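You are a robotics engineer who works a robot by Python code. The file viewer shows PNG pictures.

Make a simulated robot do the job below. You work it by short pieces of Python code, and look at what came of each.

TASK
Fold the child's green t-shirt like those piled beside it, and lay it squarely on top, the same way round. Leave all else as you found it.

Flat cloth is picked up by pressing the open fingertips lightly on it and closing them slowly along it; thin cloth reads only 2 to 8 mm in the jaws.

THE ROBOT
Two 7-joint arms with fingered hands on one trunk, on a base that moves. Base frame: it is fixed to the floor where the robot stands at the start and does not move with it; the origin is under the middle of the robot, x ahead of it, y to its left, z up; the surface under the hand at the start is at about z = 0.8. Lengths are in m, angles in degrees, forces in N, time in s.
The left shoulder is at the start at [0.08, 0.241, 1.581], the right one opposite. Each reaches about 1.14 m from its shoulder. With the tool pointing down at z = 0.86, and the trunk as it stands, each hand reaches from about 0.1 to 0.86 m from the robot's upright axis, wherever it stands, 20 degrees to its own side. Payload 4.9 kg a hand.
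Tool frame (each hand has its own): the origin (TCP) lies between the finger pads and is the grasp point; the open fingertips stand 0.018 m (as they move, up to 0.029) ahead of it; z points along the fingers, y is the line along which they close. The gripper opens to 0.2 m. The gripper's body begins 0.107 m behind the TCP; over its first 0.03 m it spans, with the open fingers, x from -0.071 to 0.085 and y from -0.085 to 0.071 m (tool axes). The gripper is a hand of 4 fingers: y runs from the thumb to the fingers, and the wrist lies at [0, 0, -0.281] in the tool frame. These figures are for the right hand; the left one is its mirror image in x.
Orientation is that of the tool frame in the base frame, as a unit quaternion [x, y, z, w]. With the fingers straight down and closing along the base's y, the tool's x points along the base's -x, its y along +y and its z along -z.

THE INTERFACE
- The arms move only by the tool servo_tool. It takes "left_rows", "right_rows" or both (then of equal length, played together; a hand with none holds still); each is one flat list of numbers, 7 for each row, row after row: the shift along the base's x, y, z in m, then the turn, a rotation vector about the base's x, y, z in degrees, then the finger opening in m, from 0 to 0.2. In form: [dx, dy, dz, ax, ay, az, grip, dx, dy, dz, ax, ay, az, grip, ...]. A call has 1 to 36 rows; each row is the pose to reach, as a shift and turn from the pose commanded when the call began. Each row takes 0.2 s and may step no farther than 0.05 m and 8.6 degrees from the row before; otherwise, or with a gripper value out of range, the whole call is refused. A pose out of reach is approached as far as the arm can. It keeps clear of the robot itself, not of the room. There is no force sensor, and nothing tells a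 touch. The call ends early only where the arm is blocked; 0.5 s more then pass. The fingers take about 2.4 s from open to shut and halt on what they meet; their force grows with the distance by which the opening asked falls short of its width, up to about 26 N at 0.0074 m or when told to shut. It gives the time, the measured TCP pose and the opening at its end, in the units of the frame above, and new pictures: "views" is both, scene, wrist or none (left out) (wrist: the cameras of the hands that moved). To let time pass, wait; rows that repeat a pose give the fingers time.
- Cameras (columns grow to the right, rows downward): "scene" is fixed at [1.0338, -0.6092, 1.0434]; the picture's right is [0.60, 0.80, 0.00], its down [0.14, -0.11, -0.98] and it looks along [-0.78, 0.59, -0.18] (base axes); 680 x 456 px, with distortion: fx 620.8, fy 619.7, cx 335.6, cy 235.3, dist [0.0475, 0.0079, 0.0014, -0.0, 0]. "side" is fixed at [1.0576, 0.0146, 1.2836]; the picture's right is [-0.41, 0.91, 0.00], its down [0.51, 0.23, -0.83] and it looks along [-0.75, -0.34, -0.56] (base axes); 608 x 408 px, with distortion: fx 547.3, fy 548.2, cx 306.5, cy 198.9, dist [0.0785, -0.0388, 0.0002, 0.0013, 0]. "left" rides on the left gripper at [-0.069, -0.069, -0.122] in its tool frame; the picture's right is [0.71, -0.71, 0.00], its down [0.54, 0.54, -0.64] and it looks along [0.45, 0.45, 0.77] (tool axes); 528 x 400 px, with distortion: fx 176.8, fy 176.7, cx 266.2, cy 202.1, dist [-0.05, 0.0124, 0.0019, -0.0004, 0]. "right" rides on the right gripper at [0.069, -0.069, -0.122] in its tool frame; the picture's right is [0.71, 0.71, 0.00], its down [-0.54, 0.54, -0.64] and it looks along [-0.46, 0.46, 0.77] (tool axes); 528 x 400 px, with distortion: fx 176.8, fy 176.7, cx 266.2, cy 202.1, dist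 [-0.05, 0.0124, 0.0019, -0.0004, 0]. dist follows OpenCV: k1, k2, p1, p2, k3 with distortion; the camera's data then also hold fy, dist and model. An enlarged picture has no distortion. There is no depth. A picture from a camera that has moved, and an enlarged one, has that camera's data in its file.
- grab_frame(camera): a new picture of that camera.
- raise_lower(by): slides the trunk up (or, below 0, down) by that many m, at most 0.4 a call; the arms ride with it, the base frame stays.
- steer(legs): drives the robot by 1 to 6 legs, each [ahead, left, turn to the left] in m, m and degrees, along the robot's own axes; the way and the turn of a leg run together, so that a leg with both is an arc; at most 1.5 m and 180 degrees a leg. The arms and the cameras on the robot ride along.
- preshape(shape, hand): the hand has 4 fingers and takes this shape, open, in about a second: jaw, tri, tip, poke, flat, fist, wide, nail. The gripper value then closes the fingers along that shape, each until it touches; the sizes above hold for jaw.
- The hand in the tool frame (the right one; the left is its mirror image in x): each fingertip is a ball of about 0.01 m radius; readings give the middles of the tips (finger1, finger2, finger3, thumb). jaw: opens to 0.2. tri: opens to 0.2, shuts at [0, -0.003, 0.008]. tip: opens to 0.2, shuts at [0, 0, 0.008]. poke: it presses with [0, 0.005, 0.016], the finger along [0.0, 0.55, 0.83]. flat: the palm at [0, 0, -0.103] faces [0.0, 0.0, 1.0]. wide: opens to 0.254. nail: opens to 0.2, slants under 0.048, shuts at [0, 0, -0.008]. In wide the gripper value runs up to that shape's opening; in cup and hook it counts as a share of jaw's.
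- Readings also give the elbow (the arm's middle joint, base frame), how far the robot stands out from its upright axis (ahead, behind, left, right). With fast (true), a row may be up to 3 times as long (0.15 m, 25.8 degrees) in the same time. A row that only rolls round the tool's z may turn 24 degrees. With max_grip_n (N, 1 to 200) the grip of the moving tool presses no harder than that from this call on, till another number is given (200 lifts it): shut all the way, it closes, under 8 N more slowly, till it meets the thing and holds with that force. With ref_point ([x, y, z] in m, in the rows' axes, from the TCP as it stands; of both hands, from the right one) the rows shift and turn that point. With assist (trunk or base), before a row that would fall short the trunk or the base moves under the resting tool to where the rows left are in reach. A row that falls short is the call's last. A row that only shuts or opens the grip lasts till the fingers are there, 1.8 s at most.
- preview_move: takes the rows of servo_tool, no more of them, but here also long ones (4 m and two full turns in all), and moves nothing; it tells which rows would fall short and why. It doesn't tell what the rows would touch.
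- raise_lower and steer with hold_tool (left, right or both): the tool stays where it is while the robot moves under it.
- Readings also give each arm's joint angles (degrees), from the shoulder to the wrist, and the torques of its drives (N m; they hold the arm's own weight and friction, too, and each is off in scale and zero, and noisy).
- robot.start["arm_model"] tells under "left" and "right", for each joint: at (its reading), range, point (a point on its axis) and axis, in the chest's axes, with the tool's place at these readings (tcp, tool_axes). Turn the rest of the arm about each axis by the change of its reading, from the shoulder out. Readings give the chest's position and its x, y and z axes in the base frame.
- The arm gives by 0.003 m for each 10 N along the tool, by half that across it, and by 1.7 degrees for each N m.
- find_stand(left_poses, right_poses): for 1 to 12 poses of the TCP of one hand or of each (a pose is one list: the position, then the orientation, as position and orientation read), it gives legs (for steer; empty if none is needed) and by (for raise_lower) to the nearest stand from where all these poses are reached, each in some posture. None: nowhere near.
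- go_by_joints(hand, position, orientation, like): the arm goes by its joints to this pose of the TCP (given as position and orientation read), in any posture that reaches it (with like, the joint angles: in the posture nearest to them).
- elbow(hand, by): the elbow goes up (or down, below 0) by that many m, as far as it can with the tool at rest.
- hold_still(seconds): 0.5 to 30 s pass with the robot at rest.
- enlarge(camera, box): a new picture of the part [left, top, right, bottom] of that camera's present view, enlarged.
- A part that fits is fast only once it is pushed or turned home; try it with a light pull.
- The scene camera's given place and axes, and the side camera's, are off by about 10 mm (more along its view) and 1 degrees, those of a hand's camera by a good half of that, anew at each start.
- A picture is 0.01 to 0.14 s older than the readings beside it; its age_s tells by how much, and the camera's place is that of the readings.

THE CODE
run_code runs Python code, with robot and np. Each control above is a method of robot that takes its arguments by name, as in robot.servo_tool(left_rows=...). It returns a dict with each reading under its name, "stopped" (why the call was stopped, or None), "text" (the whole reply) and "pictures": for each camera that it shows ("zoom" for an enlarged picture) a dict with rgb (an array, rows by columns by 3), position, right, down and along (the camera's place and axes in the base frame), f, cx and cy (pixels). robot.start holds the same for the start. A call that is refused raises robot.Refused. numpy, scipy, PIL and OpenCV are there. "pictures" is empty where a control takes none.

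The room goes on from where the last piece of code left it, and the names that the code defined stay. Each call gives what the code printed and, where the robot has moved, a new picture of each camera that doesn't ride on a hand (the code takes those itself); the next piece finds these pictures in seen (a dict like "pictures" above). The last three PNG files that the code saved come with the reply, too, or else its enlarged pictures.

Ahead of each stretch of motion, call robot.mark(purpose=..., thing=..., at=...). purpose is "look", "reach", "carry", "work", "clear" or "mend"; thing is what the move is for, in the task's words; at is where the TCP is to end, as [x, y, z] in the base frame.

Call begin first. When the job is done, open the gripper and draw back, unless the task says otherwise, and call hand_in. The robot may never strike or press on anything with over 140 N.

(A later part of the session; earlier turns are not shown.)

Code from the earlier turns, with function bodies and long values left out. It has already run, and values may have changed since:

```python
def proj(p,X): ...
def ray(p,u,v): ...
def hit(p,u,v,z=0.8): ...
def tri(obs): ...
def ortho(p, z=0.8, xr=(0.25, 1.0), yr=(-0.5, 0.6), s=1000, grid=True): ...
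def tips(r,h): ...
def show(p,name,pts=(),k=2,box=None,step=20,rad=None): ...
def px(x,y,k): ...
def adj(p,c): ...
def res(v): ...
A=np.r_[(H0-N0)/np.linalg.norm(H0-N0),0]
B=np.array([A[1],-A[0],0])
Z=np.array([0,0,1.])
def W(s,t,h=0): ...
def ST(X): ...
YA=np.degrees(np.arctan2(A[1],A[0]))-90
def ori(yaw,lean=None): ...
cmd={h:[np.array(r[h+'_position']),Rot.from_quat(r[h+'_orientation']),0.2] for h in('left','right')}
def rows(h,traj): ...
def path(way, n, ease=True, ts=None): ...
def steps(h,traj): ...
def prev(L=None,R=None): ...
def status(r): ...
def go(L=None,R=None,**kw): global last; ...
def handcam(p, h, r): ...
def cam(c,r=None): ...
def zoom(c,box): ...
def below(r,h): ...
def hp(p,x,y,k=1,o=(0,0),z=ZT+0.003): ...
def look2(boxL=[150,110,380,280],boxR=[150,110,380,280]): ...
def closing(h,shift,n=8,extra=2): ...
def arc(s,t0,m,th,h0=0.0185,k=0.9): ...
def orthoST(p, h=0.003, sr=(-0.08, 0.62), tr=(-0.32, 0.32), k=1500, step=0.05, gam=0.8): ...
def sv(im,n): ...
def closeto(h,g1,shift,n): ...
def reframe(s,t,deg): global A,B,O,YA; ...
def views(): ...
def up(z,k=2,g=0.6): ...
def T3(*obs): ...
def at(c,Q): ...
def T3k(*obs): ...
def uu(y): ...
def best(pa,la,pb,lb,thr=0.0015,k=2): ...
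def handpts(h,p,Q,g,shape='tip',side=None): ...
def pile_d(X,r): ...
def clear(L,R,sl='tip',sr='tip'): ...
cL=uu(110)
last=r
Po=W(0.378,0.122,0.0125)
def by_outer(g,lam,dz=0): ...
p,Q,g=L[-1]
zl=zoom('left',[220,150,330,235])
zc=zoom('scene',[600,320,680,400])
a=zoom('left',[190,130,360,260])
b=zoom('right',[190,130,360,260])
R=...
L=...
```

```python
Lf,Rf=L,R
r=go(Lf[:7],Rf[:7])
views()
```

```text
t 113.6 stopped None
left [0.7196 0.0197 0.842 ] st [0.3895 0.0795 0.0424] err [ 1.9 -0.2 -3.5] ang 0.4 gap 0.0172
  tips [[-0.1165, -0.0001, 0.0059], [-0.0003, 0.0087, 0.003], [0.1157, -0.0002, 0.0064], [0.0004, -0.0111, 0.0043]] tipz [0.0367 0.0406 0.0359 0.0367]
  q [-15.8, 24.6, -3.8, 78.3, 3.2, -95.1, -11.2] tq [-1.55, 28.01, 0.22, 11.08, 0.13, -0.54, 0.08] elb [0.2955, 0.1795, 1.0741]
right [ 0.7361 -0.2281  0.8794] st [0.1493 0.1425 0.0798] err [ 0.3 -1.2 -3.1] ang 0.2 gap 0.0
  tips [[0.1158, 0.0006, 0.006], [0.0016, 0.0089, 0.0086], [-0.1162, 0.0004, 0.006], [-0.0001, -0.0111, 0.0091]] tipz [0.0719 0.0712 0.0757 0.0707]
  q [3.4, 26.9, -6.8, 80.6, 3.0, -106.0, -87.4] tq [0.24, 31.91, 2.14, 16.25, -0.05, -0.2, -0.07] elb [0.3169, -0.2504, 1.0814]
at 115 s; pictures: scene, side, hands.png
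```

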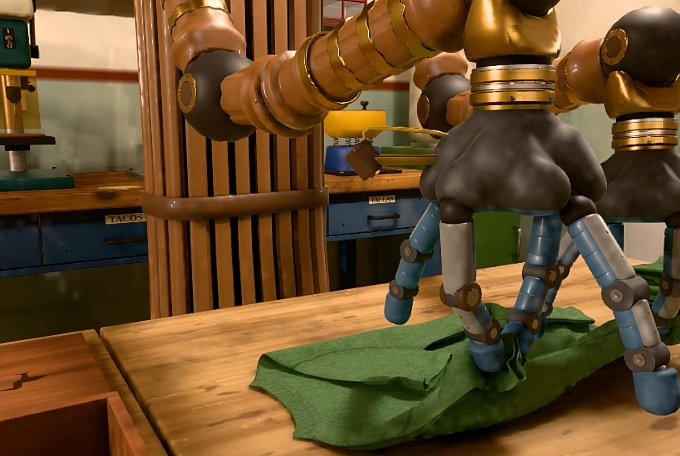

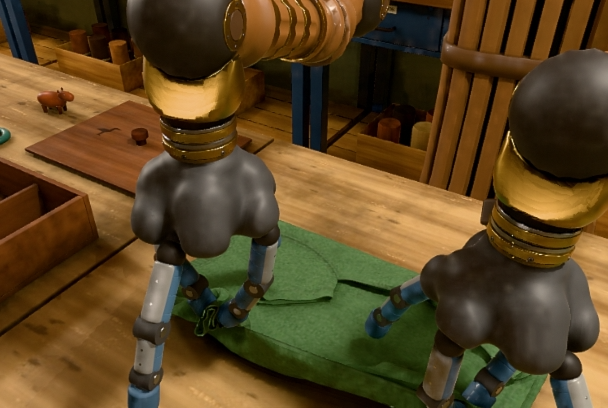

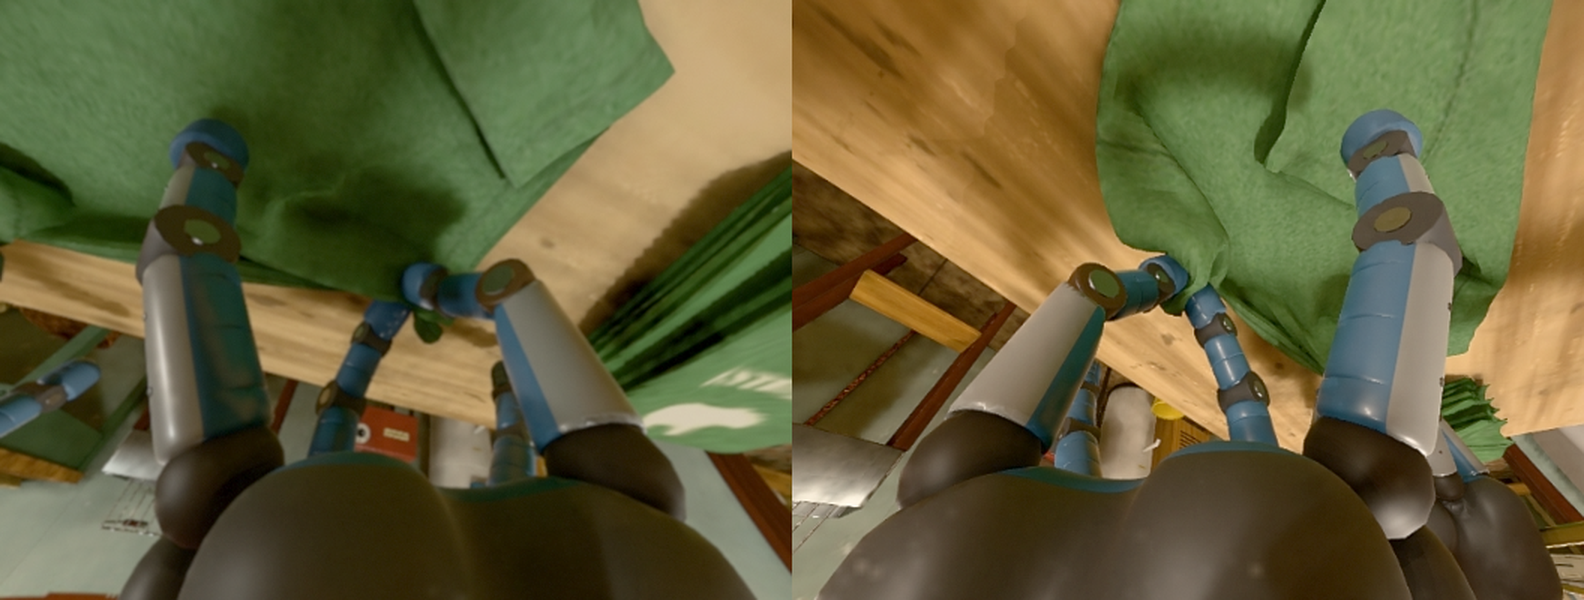

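```python
r=go(Lf[7:],Rf[7:])
views()
sv(orthoST(cam('side'),h=0.008,sr=(-0.05,0.5),tr=(-0.15,0.2),k=2000),'a');sv(orthoST(cam('scene'),h=0.006,sr=(-0.05,0.5),tr=(-0.15,0.2),k=2000),'b')
```

```text
t 119.7 stopped None
left [0.6709 0.0311 0.8407] st [0.3915 0.0296 0.0411] err [ 1.4 -0.8 -1.9] ang 0.2 gap 0.0173
  tips [[-0.1165, -0.0001, 0.0059], [-0.0003, 0.0087, 0.003], [0.1157, -0.0002, 0.0064], [0.0004, -0.0111, 0.0043]] tipz [0.0336 0.0421 0.0373 0.0325]
  q [-14.3, 7.4, -3.0, 98.5, 6.0, -81.3, -15.1] tq [-1.25, 19.97, -0.16, 10.87, 0.26, 0.1, 0.06] elb [0.1766, 0.2154, 1.023]
right [ 0.6104 -0.2086  0.8553] st [0.1447 0.0154 0.0557] err [ 1.7  1.4 -2.3] ang 0.5 gap 0.0
  tips [[0.1158, 0.0006, 0.006], [0.0016, 0.0089, 0.0086], [-0.1162, 0.0004, 0.006], [-0.0001, -0.0111, 0.0091]] tipz [0.0395 0.047  0.06   0.0466]
  q [0.6, 8.1, -5.7, 103.2, -1.0, -106.4, -66.4] tq [-0.26, 21.16, 1.75, 16.26, -0.01, -0.06, -0.14] elb [0.1829, -0.2374, 1.0243]
at 124 s; pictures: scene, side, hands.png, a.png, b.png
```

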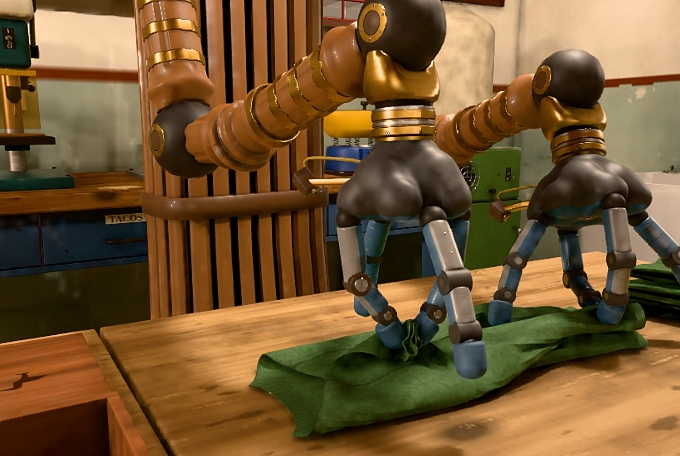

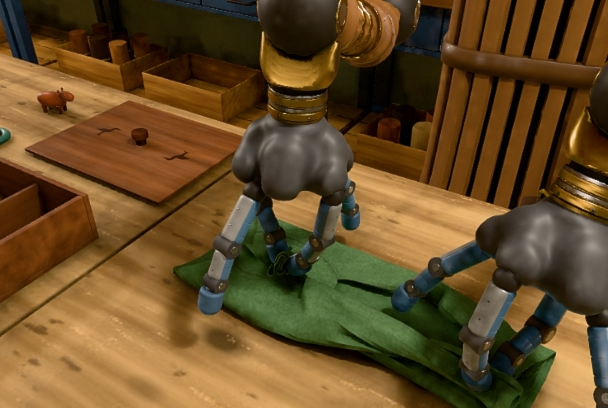

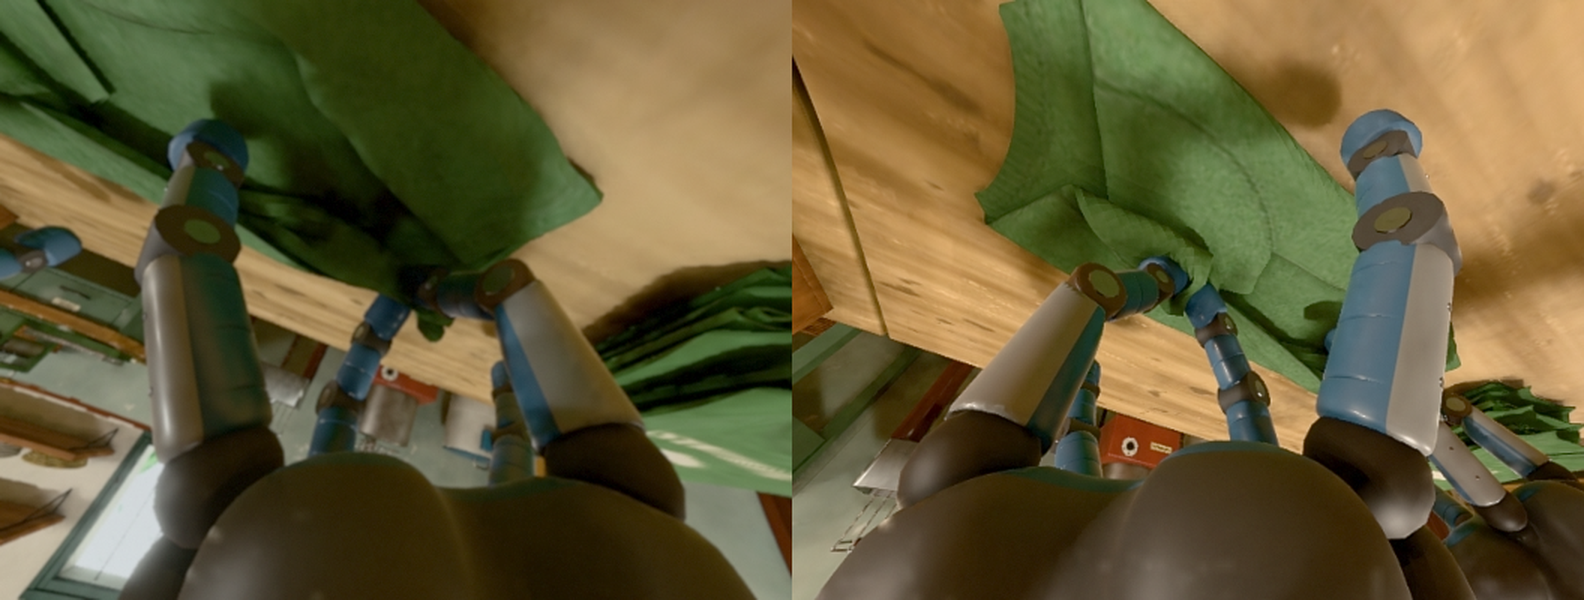

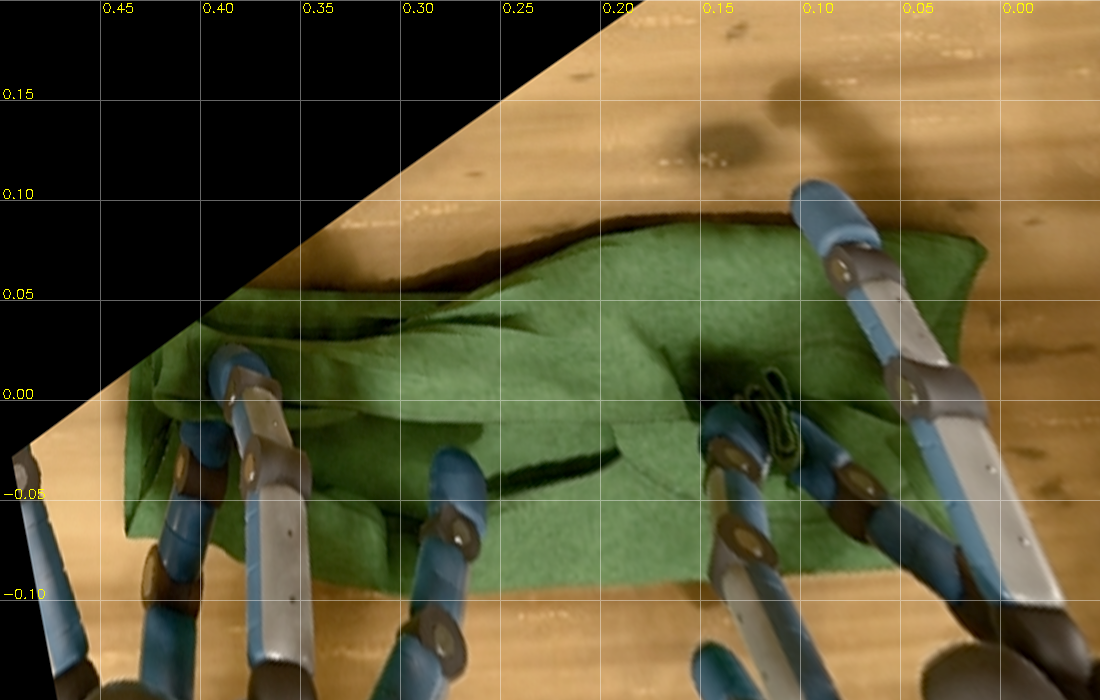

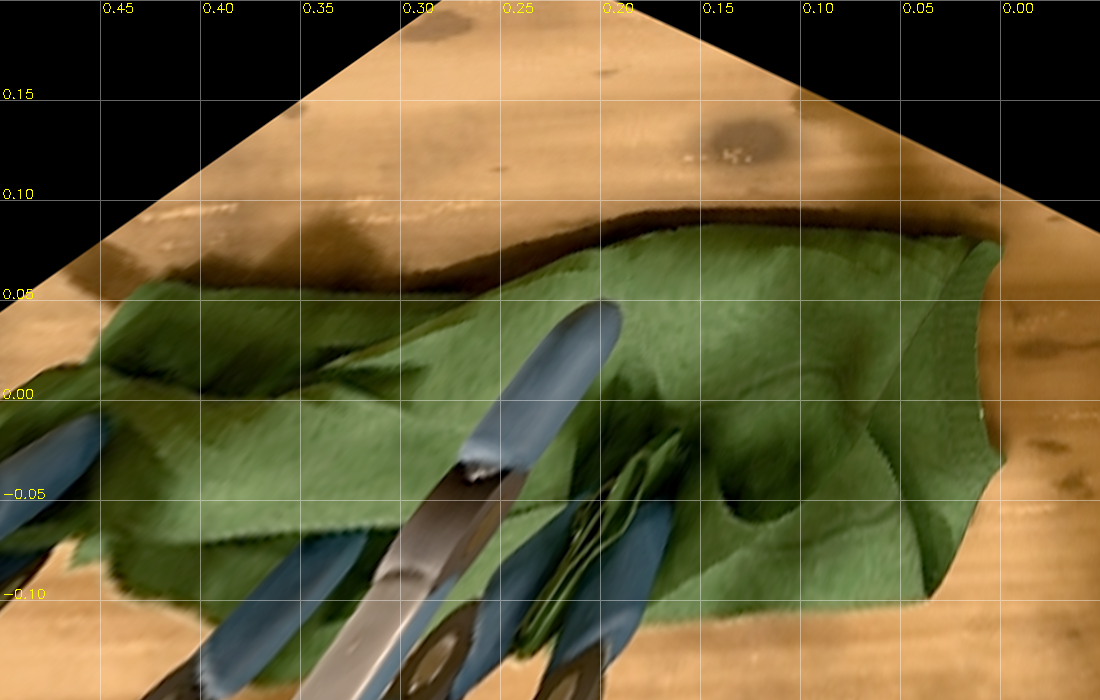

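```python
zc=zoom('scene',[470,280,670,410]); zd=zoom('side',[330,270,580,408]); zl=zoom('left',[200,60,420,260])
sv(up(zc),'a');sv(up(zd),'b');sv(up(zl),'c')
```

```text
at 128 s; pictures: a.png, b.png, c.png
```

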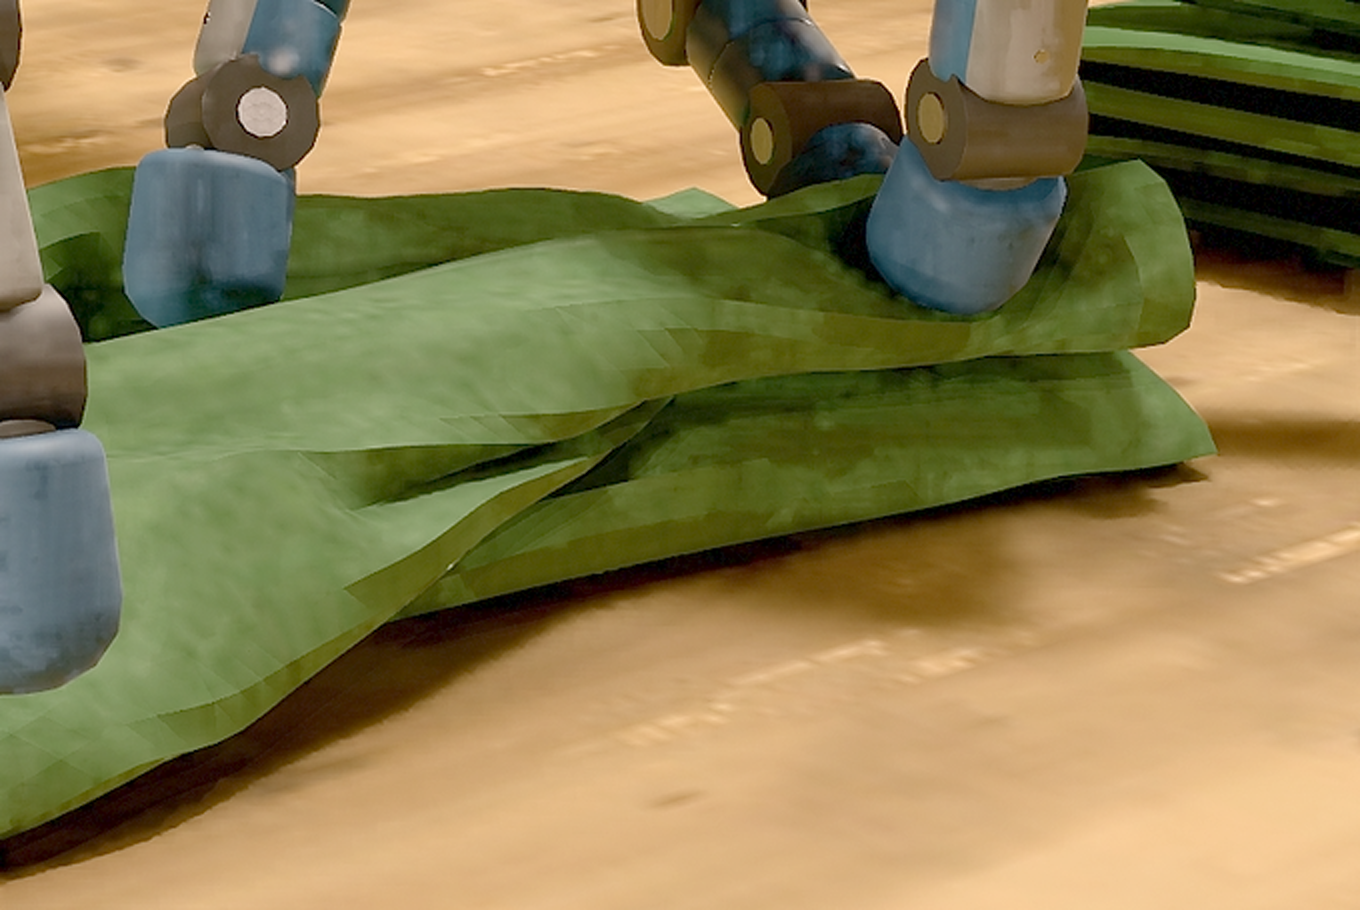

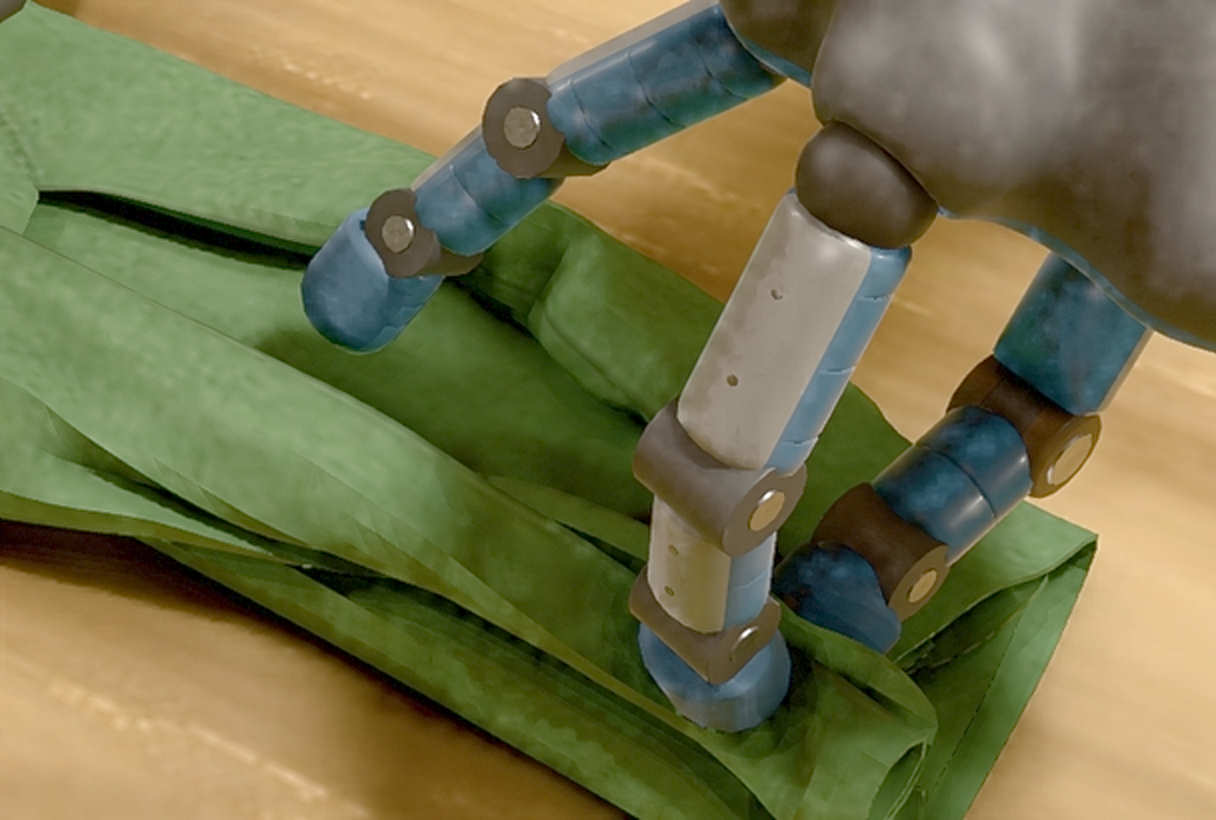

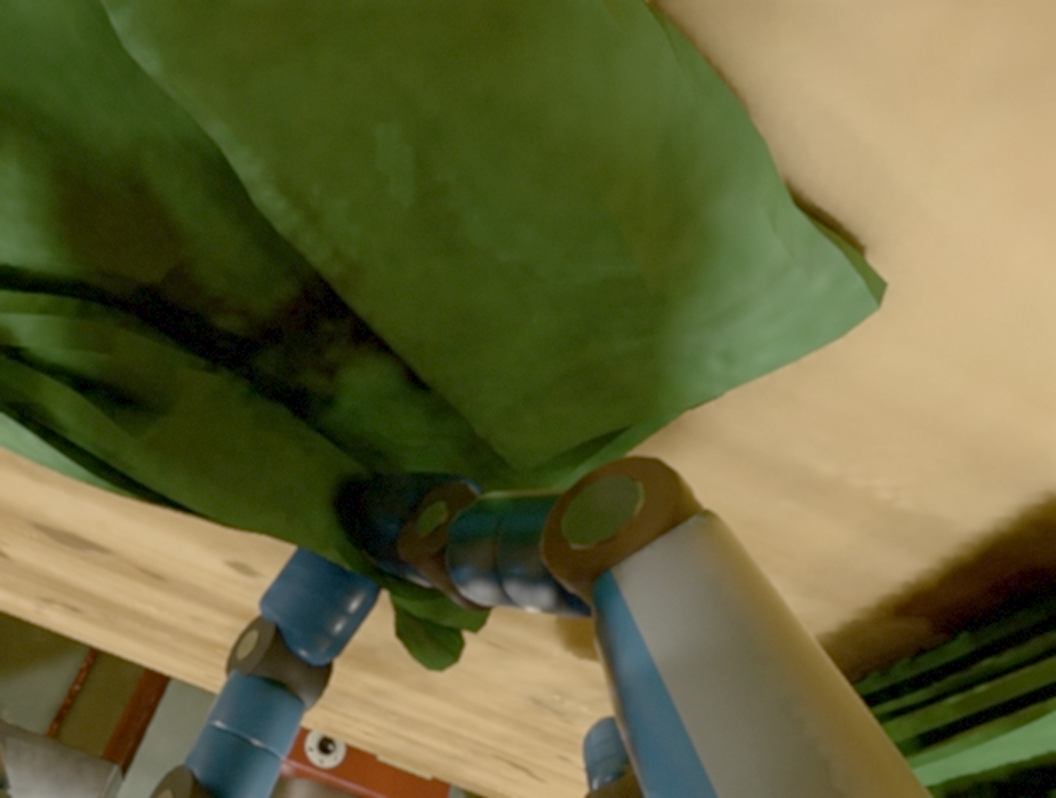

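```python
robot.mark(purpose='mend',thing='let go of the tucked far hem of the green t-shirt',at=W(0.385,0.035,0.075).round(3).tolist())
L=path([tuple(cmd['left']),(W(0.388,0.031,0.050),ori(YA-113,-cL*18),0.035),(W(0.386,0.034,0.075),ori(YA-113,-cL*8),0.06)],8,ease=False,ts=[0,4,8])
o=clear(L,None)
r=go(L)
zc=zoom('scene',[470,280,670,410]); zd=zoom('side',[380,280,580,408]); zl=zoom('left',[180,60,400,260])
sv(up(zc),'a');sv(up(zd),'b');sv(up(zl),'c')
```

```text
hands [64, 63, 61, 59, 56, 52, 48, 44]
pile [6, 8, 10, 12, 14, 18, 23, 29]
lowL [16, 17, 18, 20, 24, 30, 38, 48]
lowR [30, 30, 30, 30, 30, 30, 30, 30]
t 130.4 stopped None
left [0.6744 0.0239 0.8727] st [0.3851 0.0344 0.0731] err [ 0.2 -1.  -1.9] ang 0.5 gap 0.0594
  tips [[-0.1461, 0.0002, -0.0129], [0.0001, 0.039, 0.0079], [0.1459, 0.0001, -0.0127], [-0.0009, -0.0399, 0.0078]] tipz [0.0858 0.0709 0.0857 0.0597]
  q [-15.8, 19.5, -4.6, 90.1, 3.4, -101.4, -12.8] tq [-1.21, 26.13, 0.11, 10.53, 0.25, -0.48, 0.02] elb [0.259, 0.1871, 1.0547]
right [ 0.6083 -0.2087  0.8541] st [0.1442 0.0133 0.0545] err [-0.4  1.3 -3.5] ang 0.5 gap 0.0
  tips [[0.1158, 0.0006, 0.006], [0.0016, 0.0089, 0.0086], [-0.1162, 0.0004, 0.006], [-0.0001, -0.0111, 0.0091]] tipz [0.0383 0.0458 0.0588 0.0454]
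  q [0.7, 8.1, -5.7, 103.4, -1.1, -106.5, -66.5] tq [0.15, 20.38, 1.85, 16.34, 0.01, -0.05, -0.09] elb [0.1829, -0.2374, 1.0243]
at 132 s; pictures: scene, side, a.png, b.png, c.png
```

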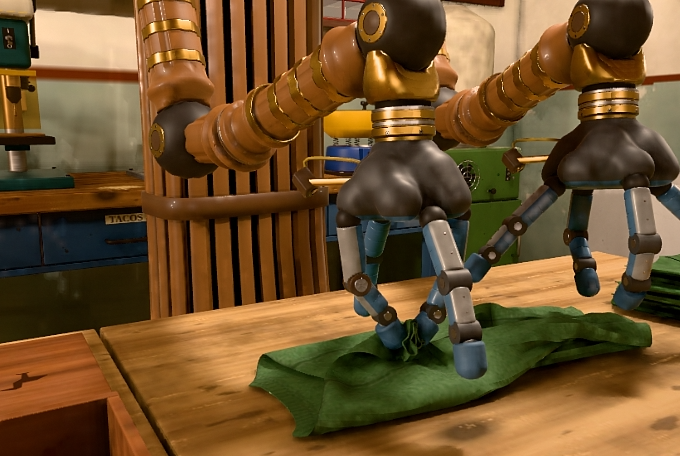

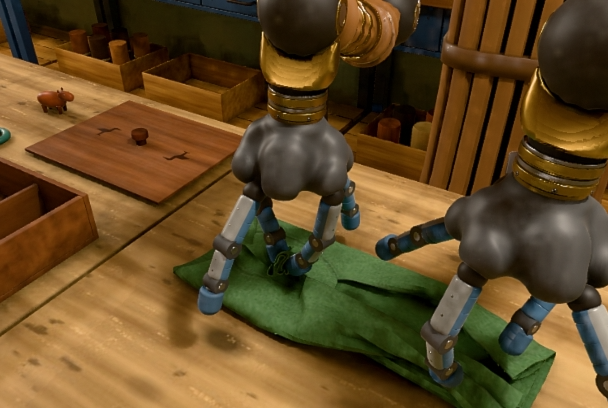

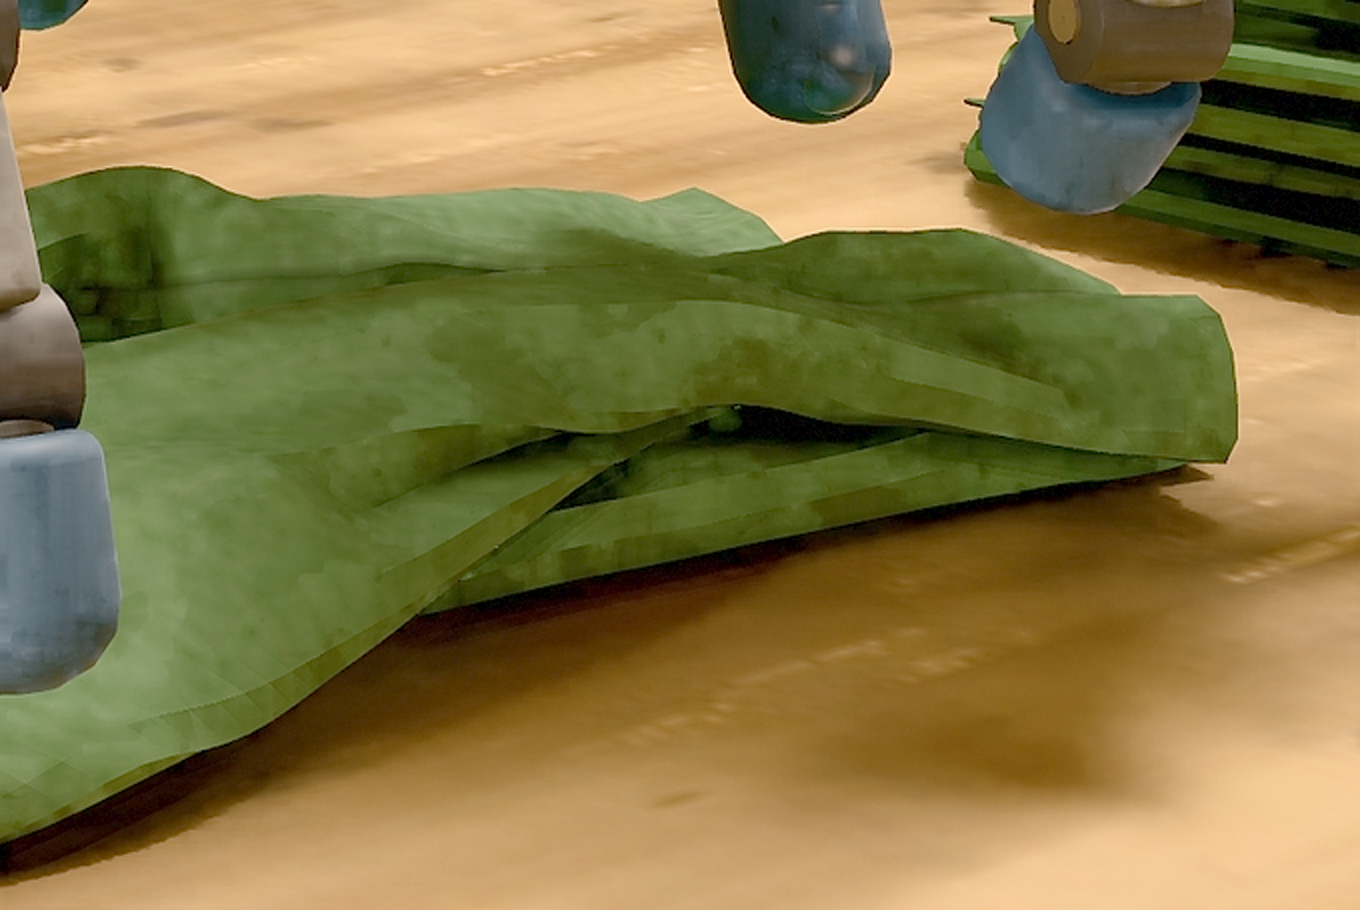

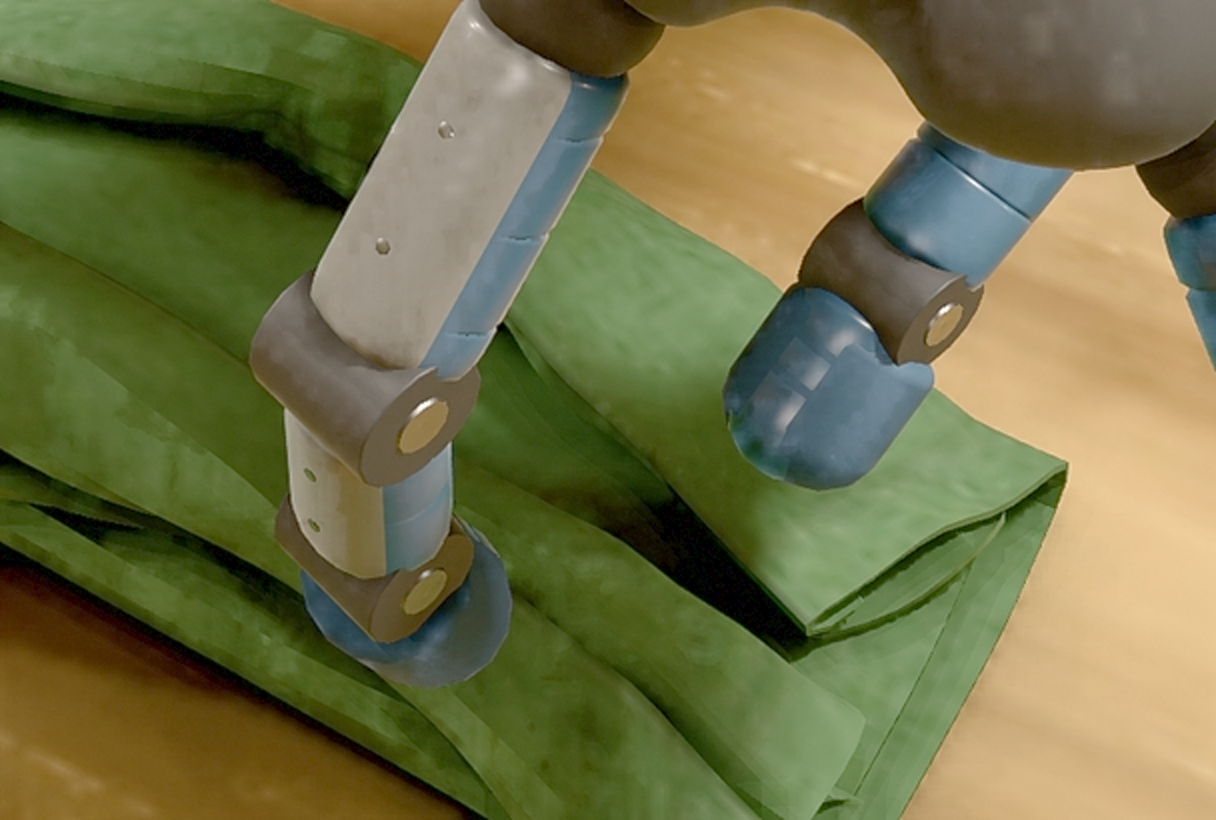

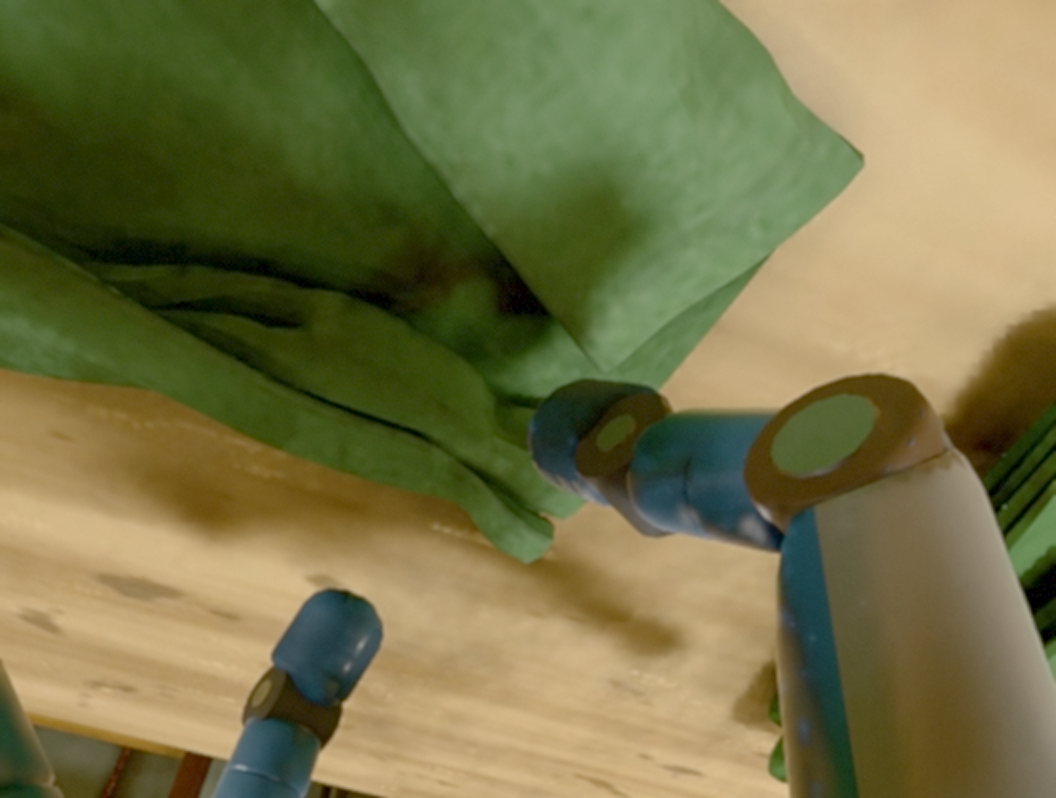

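```python
def curve(pa,la,pb,lb,n=60):
    lb=np.array(lb,float); d=np.r_[0,np.cumsum(np.linalg.norm(np.diff(lb,axis=0),axis=1))]; q=np.linspace(0,d[-1],n)
    c=np.c_[np.interp(q,d,lb[:,0]),np.interp(q,d,lb[:,1])]
    for a in la:
        res_=[T3k((pa,*a,2),(pb,*b,2)) for b in c]; i=int(np.argmin([x[1][0] for x in res_])); print(a,c[i].round(),res_[i])
print('seam'); curve(zd,[(200,290),(520,595),(600,660),(660,710),(760,805)],zl,[(0,225),(90,275),(170,315),(300,395),(430,440),(500,485),(545,520)])
print('seam sc'); curve(zc,[(400,285),(600,268),(720,272),(830,292),(900,303),(1000,295),(1120,292)],zl,[(0,225),(90,275),(170,315),(300,395),(430,440),(500,485),(545,520)])
print('inner pleat'); curve(zd,[(470,470),(610,535),(790,660),(862,718)],zc,[(700,257),(830,232),(965,230),(1120,292)])
print('hem tip',T3k((zc,1228,462,2),(zl,530,562,2)),T3k((zc,1200,297,2),(zl,550,525,2)),T3k((zc,1238,400,2),(zl,530,562,2)))
print('near flap corner',T3k((zd,808,635,2),(zl,605,372,2)),'near hem corner',T3k((zd,1066,465,2),(zl,862,158,2),(zc,695,188,2)))
sv(orthoST(cam('left'),h=0.025,sr=(0.25,0.52),tr=(-0.12,0.12),k=3500,step=0.02),'a')
```

```text
seam
(200, 290) [177. 319.] (array([0.3083, 0.0171, 0.0457]), [0.0002, 0.0002])
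(520, 595) [433. 442.] (array([0.3739, 0.0331, 0.0311]), [0.0, 0.0])
(600, 660) [477. 470.] (array([0.3888, 0.0372, 0.0305]), [0.0, 0.0])
(660, 710) [503. 488.] (array([0.399 , 0.0401, 0.0296]), [0.0006, 0.0006])
(760, 805) [545. 520.] (array([0.4167, 0.0469, 0.0281]), [0.0012, 0.0012])
seam sc
(400, 285) [111. 286.] (array([0.2926, 0.0178, 0.0412]), [0.0002, 0.0002])
(600, 268) [258. 369.] (array([0.3269, 0.0247, 0.041 ]), [0.0, 0.0])
(720, 272) [343. 410.] (array([0.3486, 0.0287, 0.0384]), [0.0, 0.0])
(830, 292) [423. 438.] (array([0.3705, 0.0316, 0.0329]), [0.0003, 0.0003])
(900, 303) [459. 459.] (array([0.3824, 0.0353, 0.0305]), [0.0004, 0.0004])
(1000, 295) [503. 488.] (array([0.3985, 0.0401, 0.0305]), [0.0005, 0.0005])
(1120, 292) [545. 520.] (array([0.4161, 0.0473, 0.0299]), [0.0016, 0.0016])
inner pleat
(470, 470) [722. 253.] (array([0.3588, 0.0196, 0.0375]), [0.0, 0.0])
(610, 535) [823. 233.] (array([0.3822, 0.0189, 0.0373]), [0.0, 0.0])
(790, 660) [976. 235.] (array([0.4134, 0.023 , 0.0339]), [0.0001, 0.0001])
(862, 718) [1024.  254.] (array([0.4256, 0.0228, 0.0288]), [0.0001, 0.0001])
hem tip (array([0.4213, 0.0721, 0.0131]), [0.0059, 0.0059]) (array([0.4225, 0.0536, 0.0278]), [0.0052, 0.0052]) (array([0.4214, 0.0695, 0.0203]), [0.0022, 0.0022])
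near flap corner (array([0.4113, 0.0025, 0.0171]), [0.0016, 0.0016]) near hem corner (array([ 0.4359, -0.0592,  0.0152]), [0.0018, 0.0035, 0.0021])
at 133 s; pictures: a.png
```

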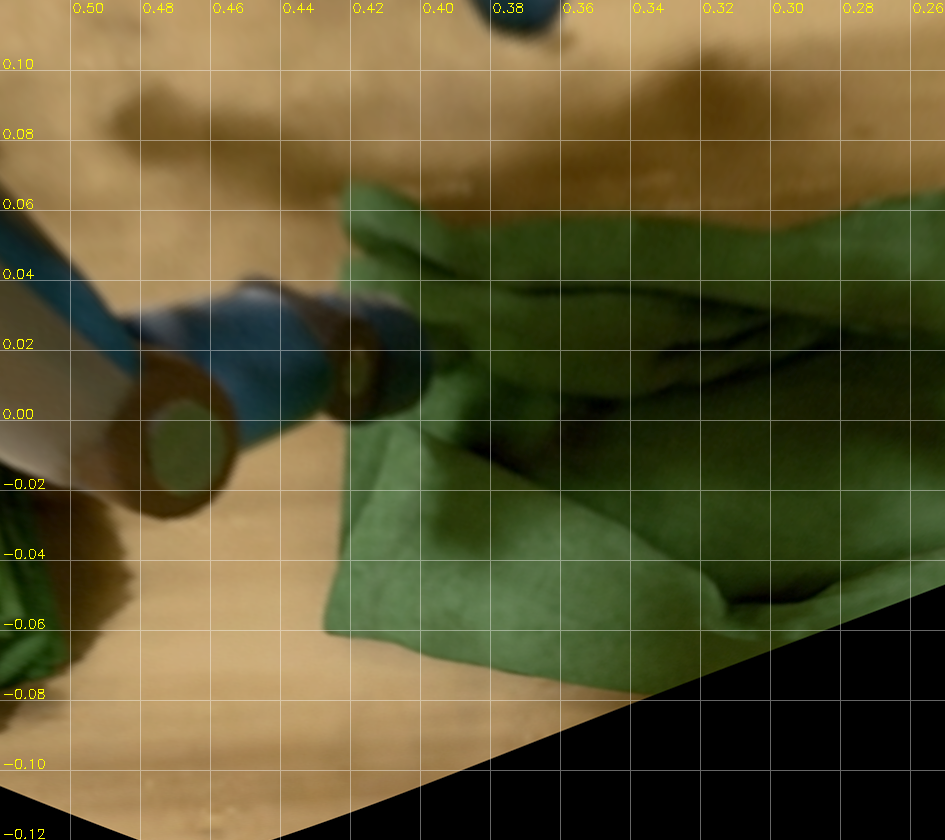

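```python
robot.mark(purpose='mend',thing='raise the far side of the green t-shirt to stand its seam up',at=W(0.128,0.105,0.14).round(3).tolist())
R=path([tuple(cmd['right']),(W(0.138,0.05,0.10),ori(YA-2,-B*6),0),(W(0.128,0.105,0.14),ori(YA+6,-B*6),0)],8)
o=clear(None,R); print(steps('right',R))
r=go(None,R)
zc=zoom('scene',[470,270,680,410]); zd=zoom('side',[330,250,580,408]); zl=zoom('left',[150,60,400,260])
sv(up(zc),'a');sv(up(zd),'b');sv(up(zl),'c')
```

```text
hands [50, 60, 71, 85, 94, 101, 108, 114]
pile [29, 29, 29, 29, 29, 29, 29, 29]
lowL [48, 48, 48, 48, 48, 48, 48, 48]
lowR [38, 49, 61, 74, 86, 96, 104, 109]
(np.float64(0.019), np.float64(2.2))
t 134.6 stopped None
left [0.6768 0.0229 0.8731] st [0.3846 0.0369 0.0735] err [ 2.6 -2.  -1.5] ang 0.5 gap 0.0596
  tips [[-0.1461, 0.0002, -0.0129], [0.0001, 0.039, 0.0079], [0.1459, 0.0001, -0.0127], [-0.0009, -0.0399, 0.0078]] tipz [0.0862 0.0713 0.0861 0.0601]
  q [-15.8, 19.5, -4.5, 90.3, 3.3, -101.4, -12.8] tq [-1.41, 24.76, 0.11, 10.8, 0.19, -0.53, 0.06] elb [0.259, 0.1871, 1.0547]
right [ 0.695  -0.2425  0.9351] st [0.1274 0.1049 0.1355] err [-0.3 -0.6 -4.5] ang 0.5 gap 0.0
  tips [[0.1158, 0.0006, 0.006], [0.0012, 0.0088, 0.0083], [-0.1162, 0.0004, 0.006], [-0.0001, -0.0111, 0.0091]] tipz [0.1179 0.127  0.1412 0.1266]
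  q [4.2, 21.0, -6.1, 97.4, 0.6, -112.3, -82.9] tq [-0.53, 26.92, 2.11, 15.53, -0.17, 0.1, -0.06] elb [0.28, -0.2543, 1.0592]
at 135 s; pictures: scene, side, a.png, b.png, c.png
```

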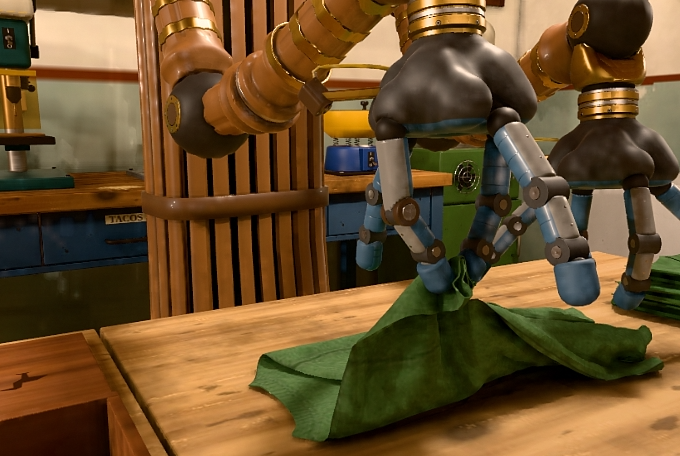

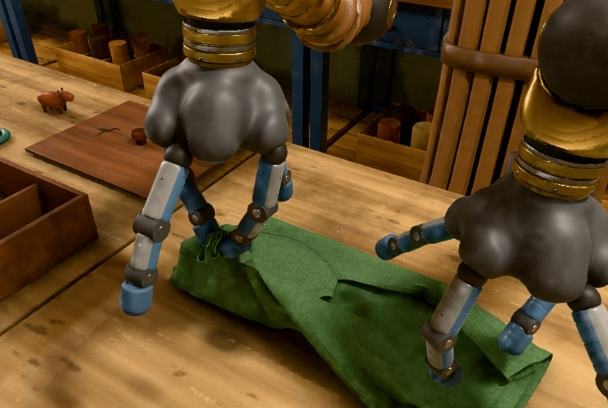

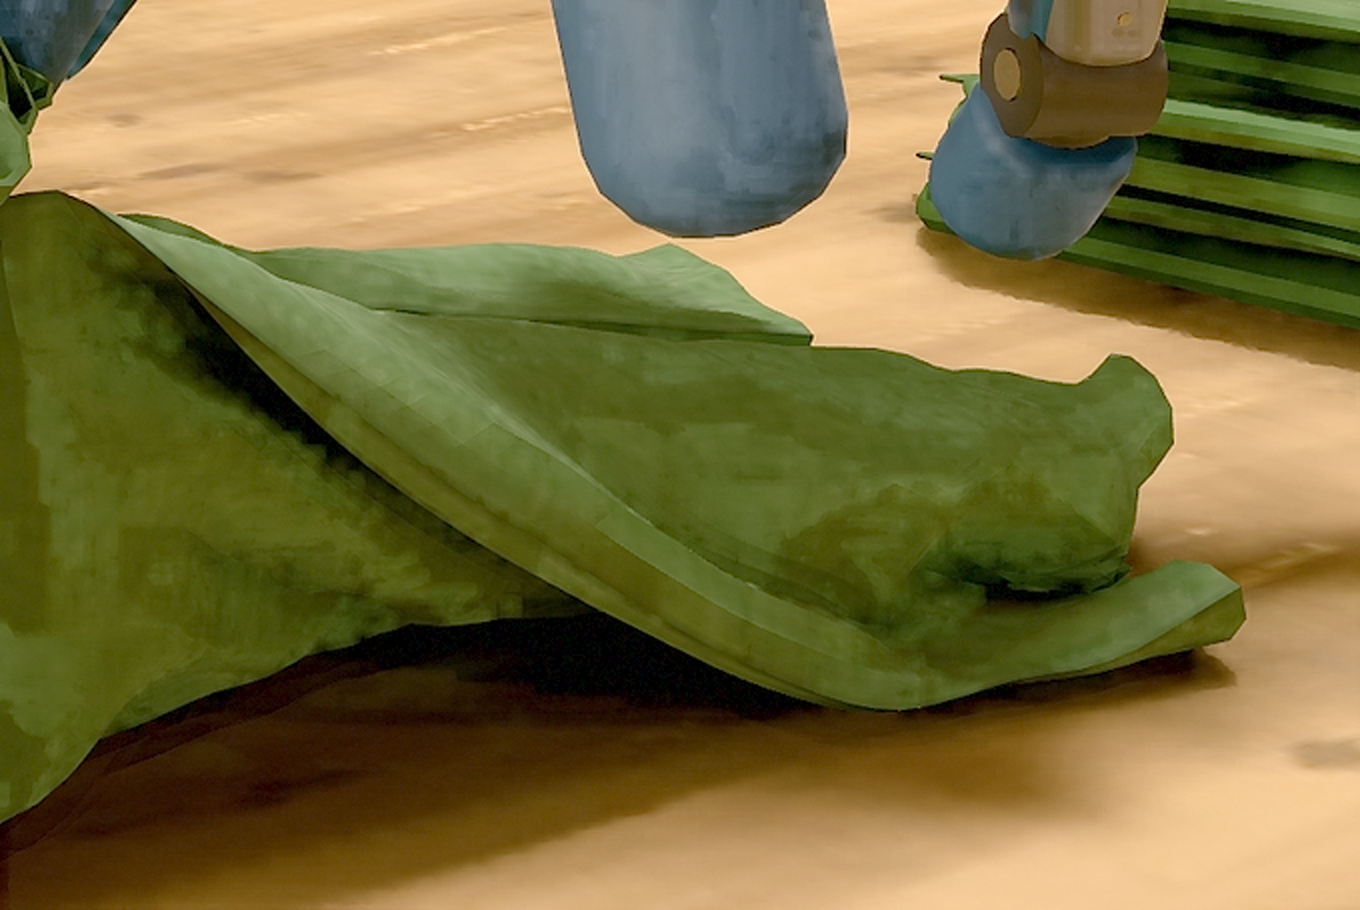

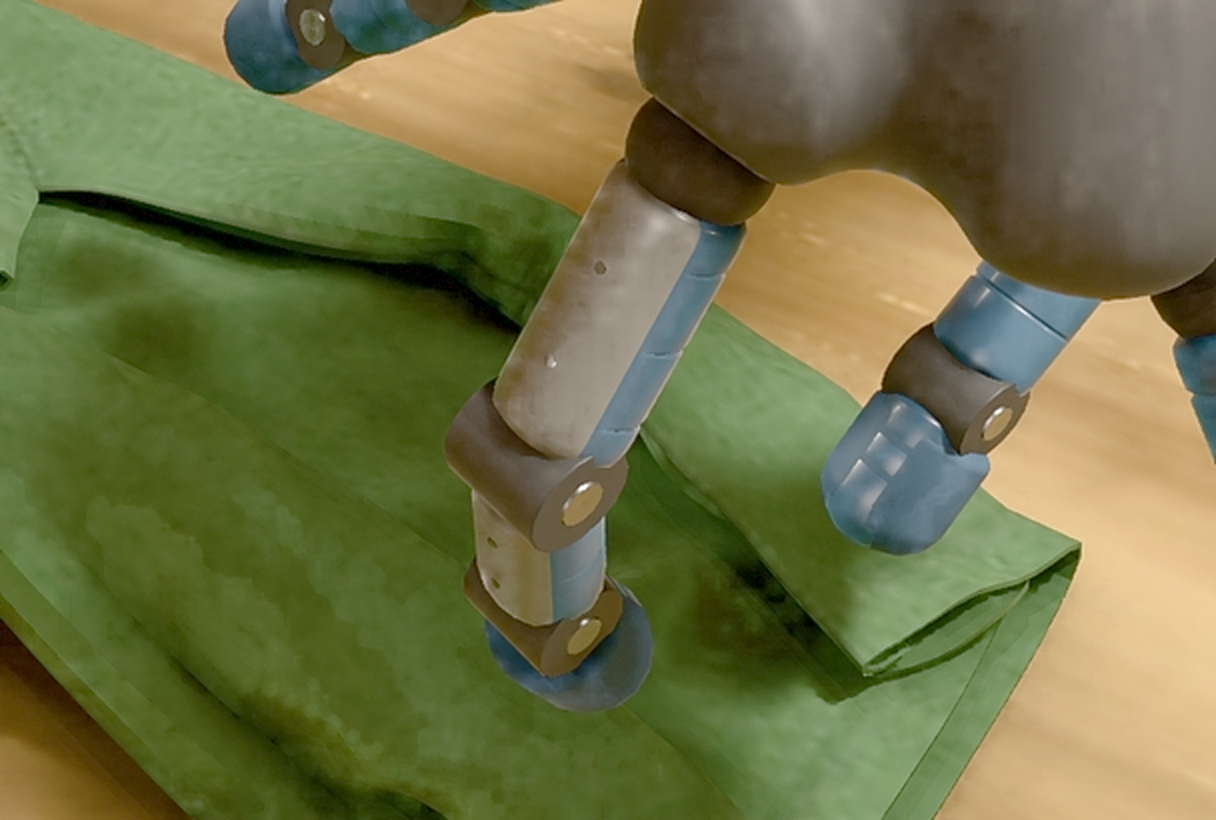

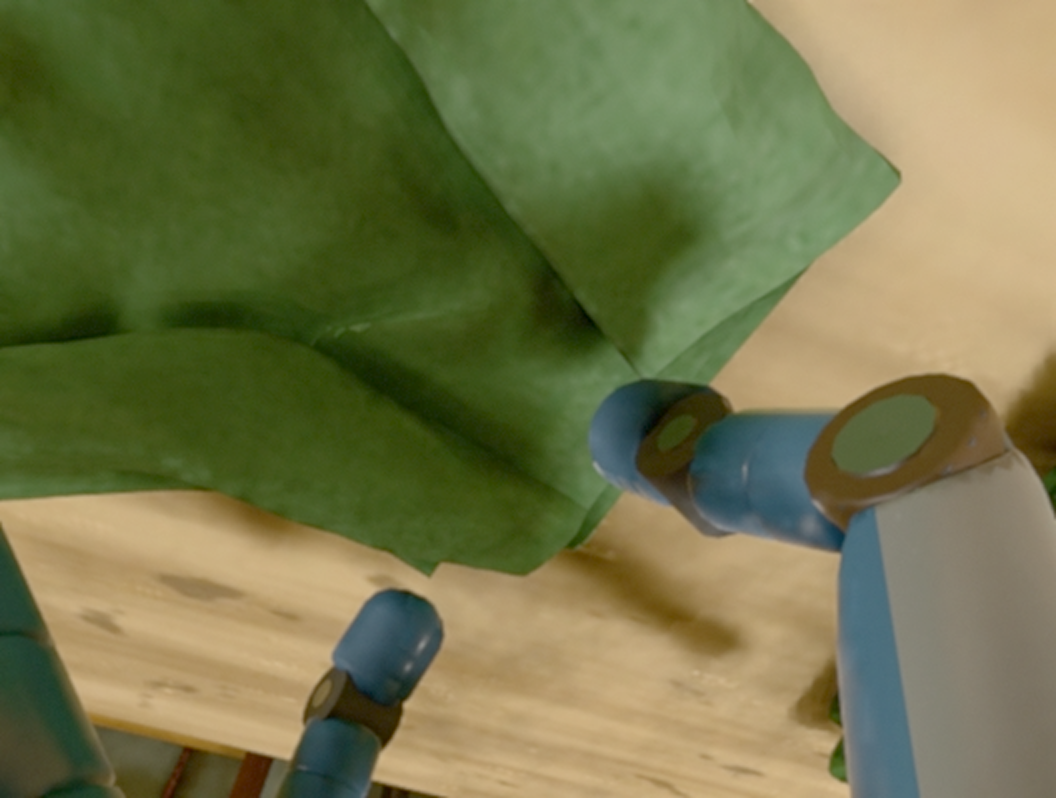

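```python
zd2=zoom('side',[270,250,480,408]); zr=zoom('right',[220,150,440,330]); 
sv(up(zd2),'a'); sv(up(zr),'b')
sv(orthoST(cam('left'),h=0.02,sr=(0.2,0.52),tr=(-0.12,0.16),k=3000,step=0.02),'c')
```

```text
at 135 s; pictures: a.png, b.png, c.png
```

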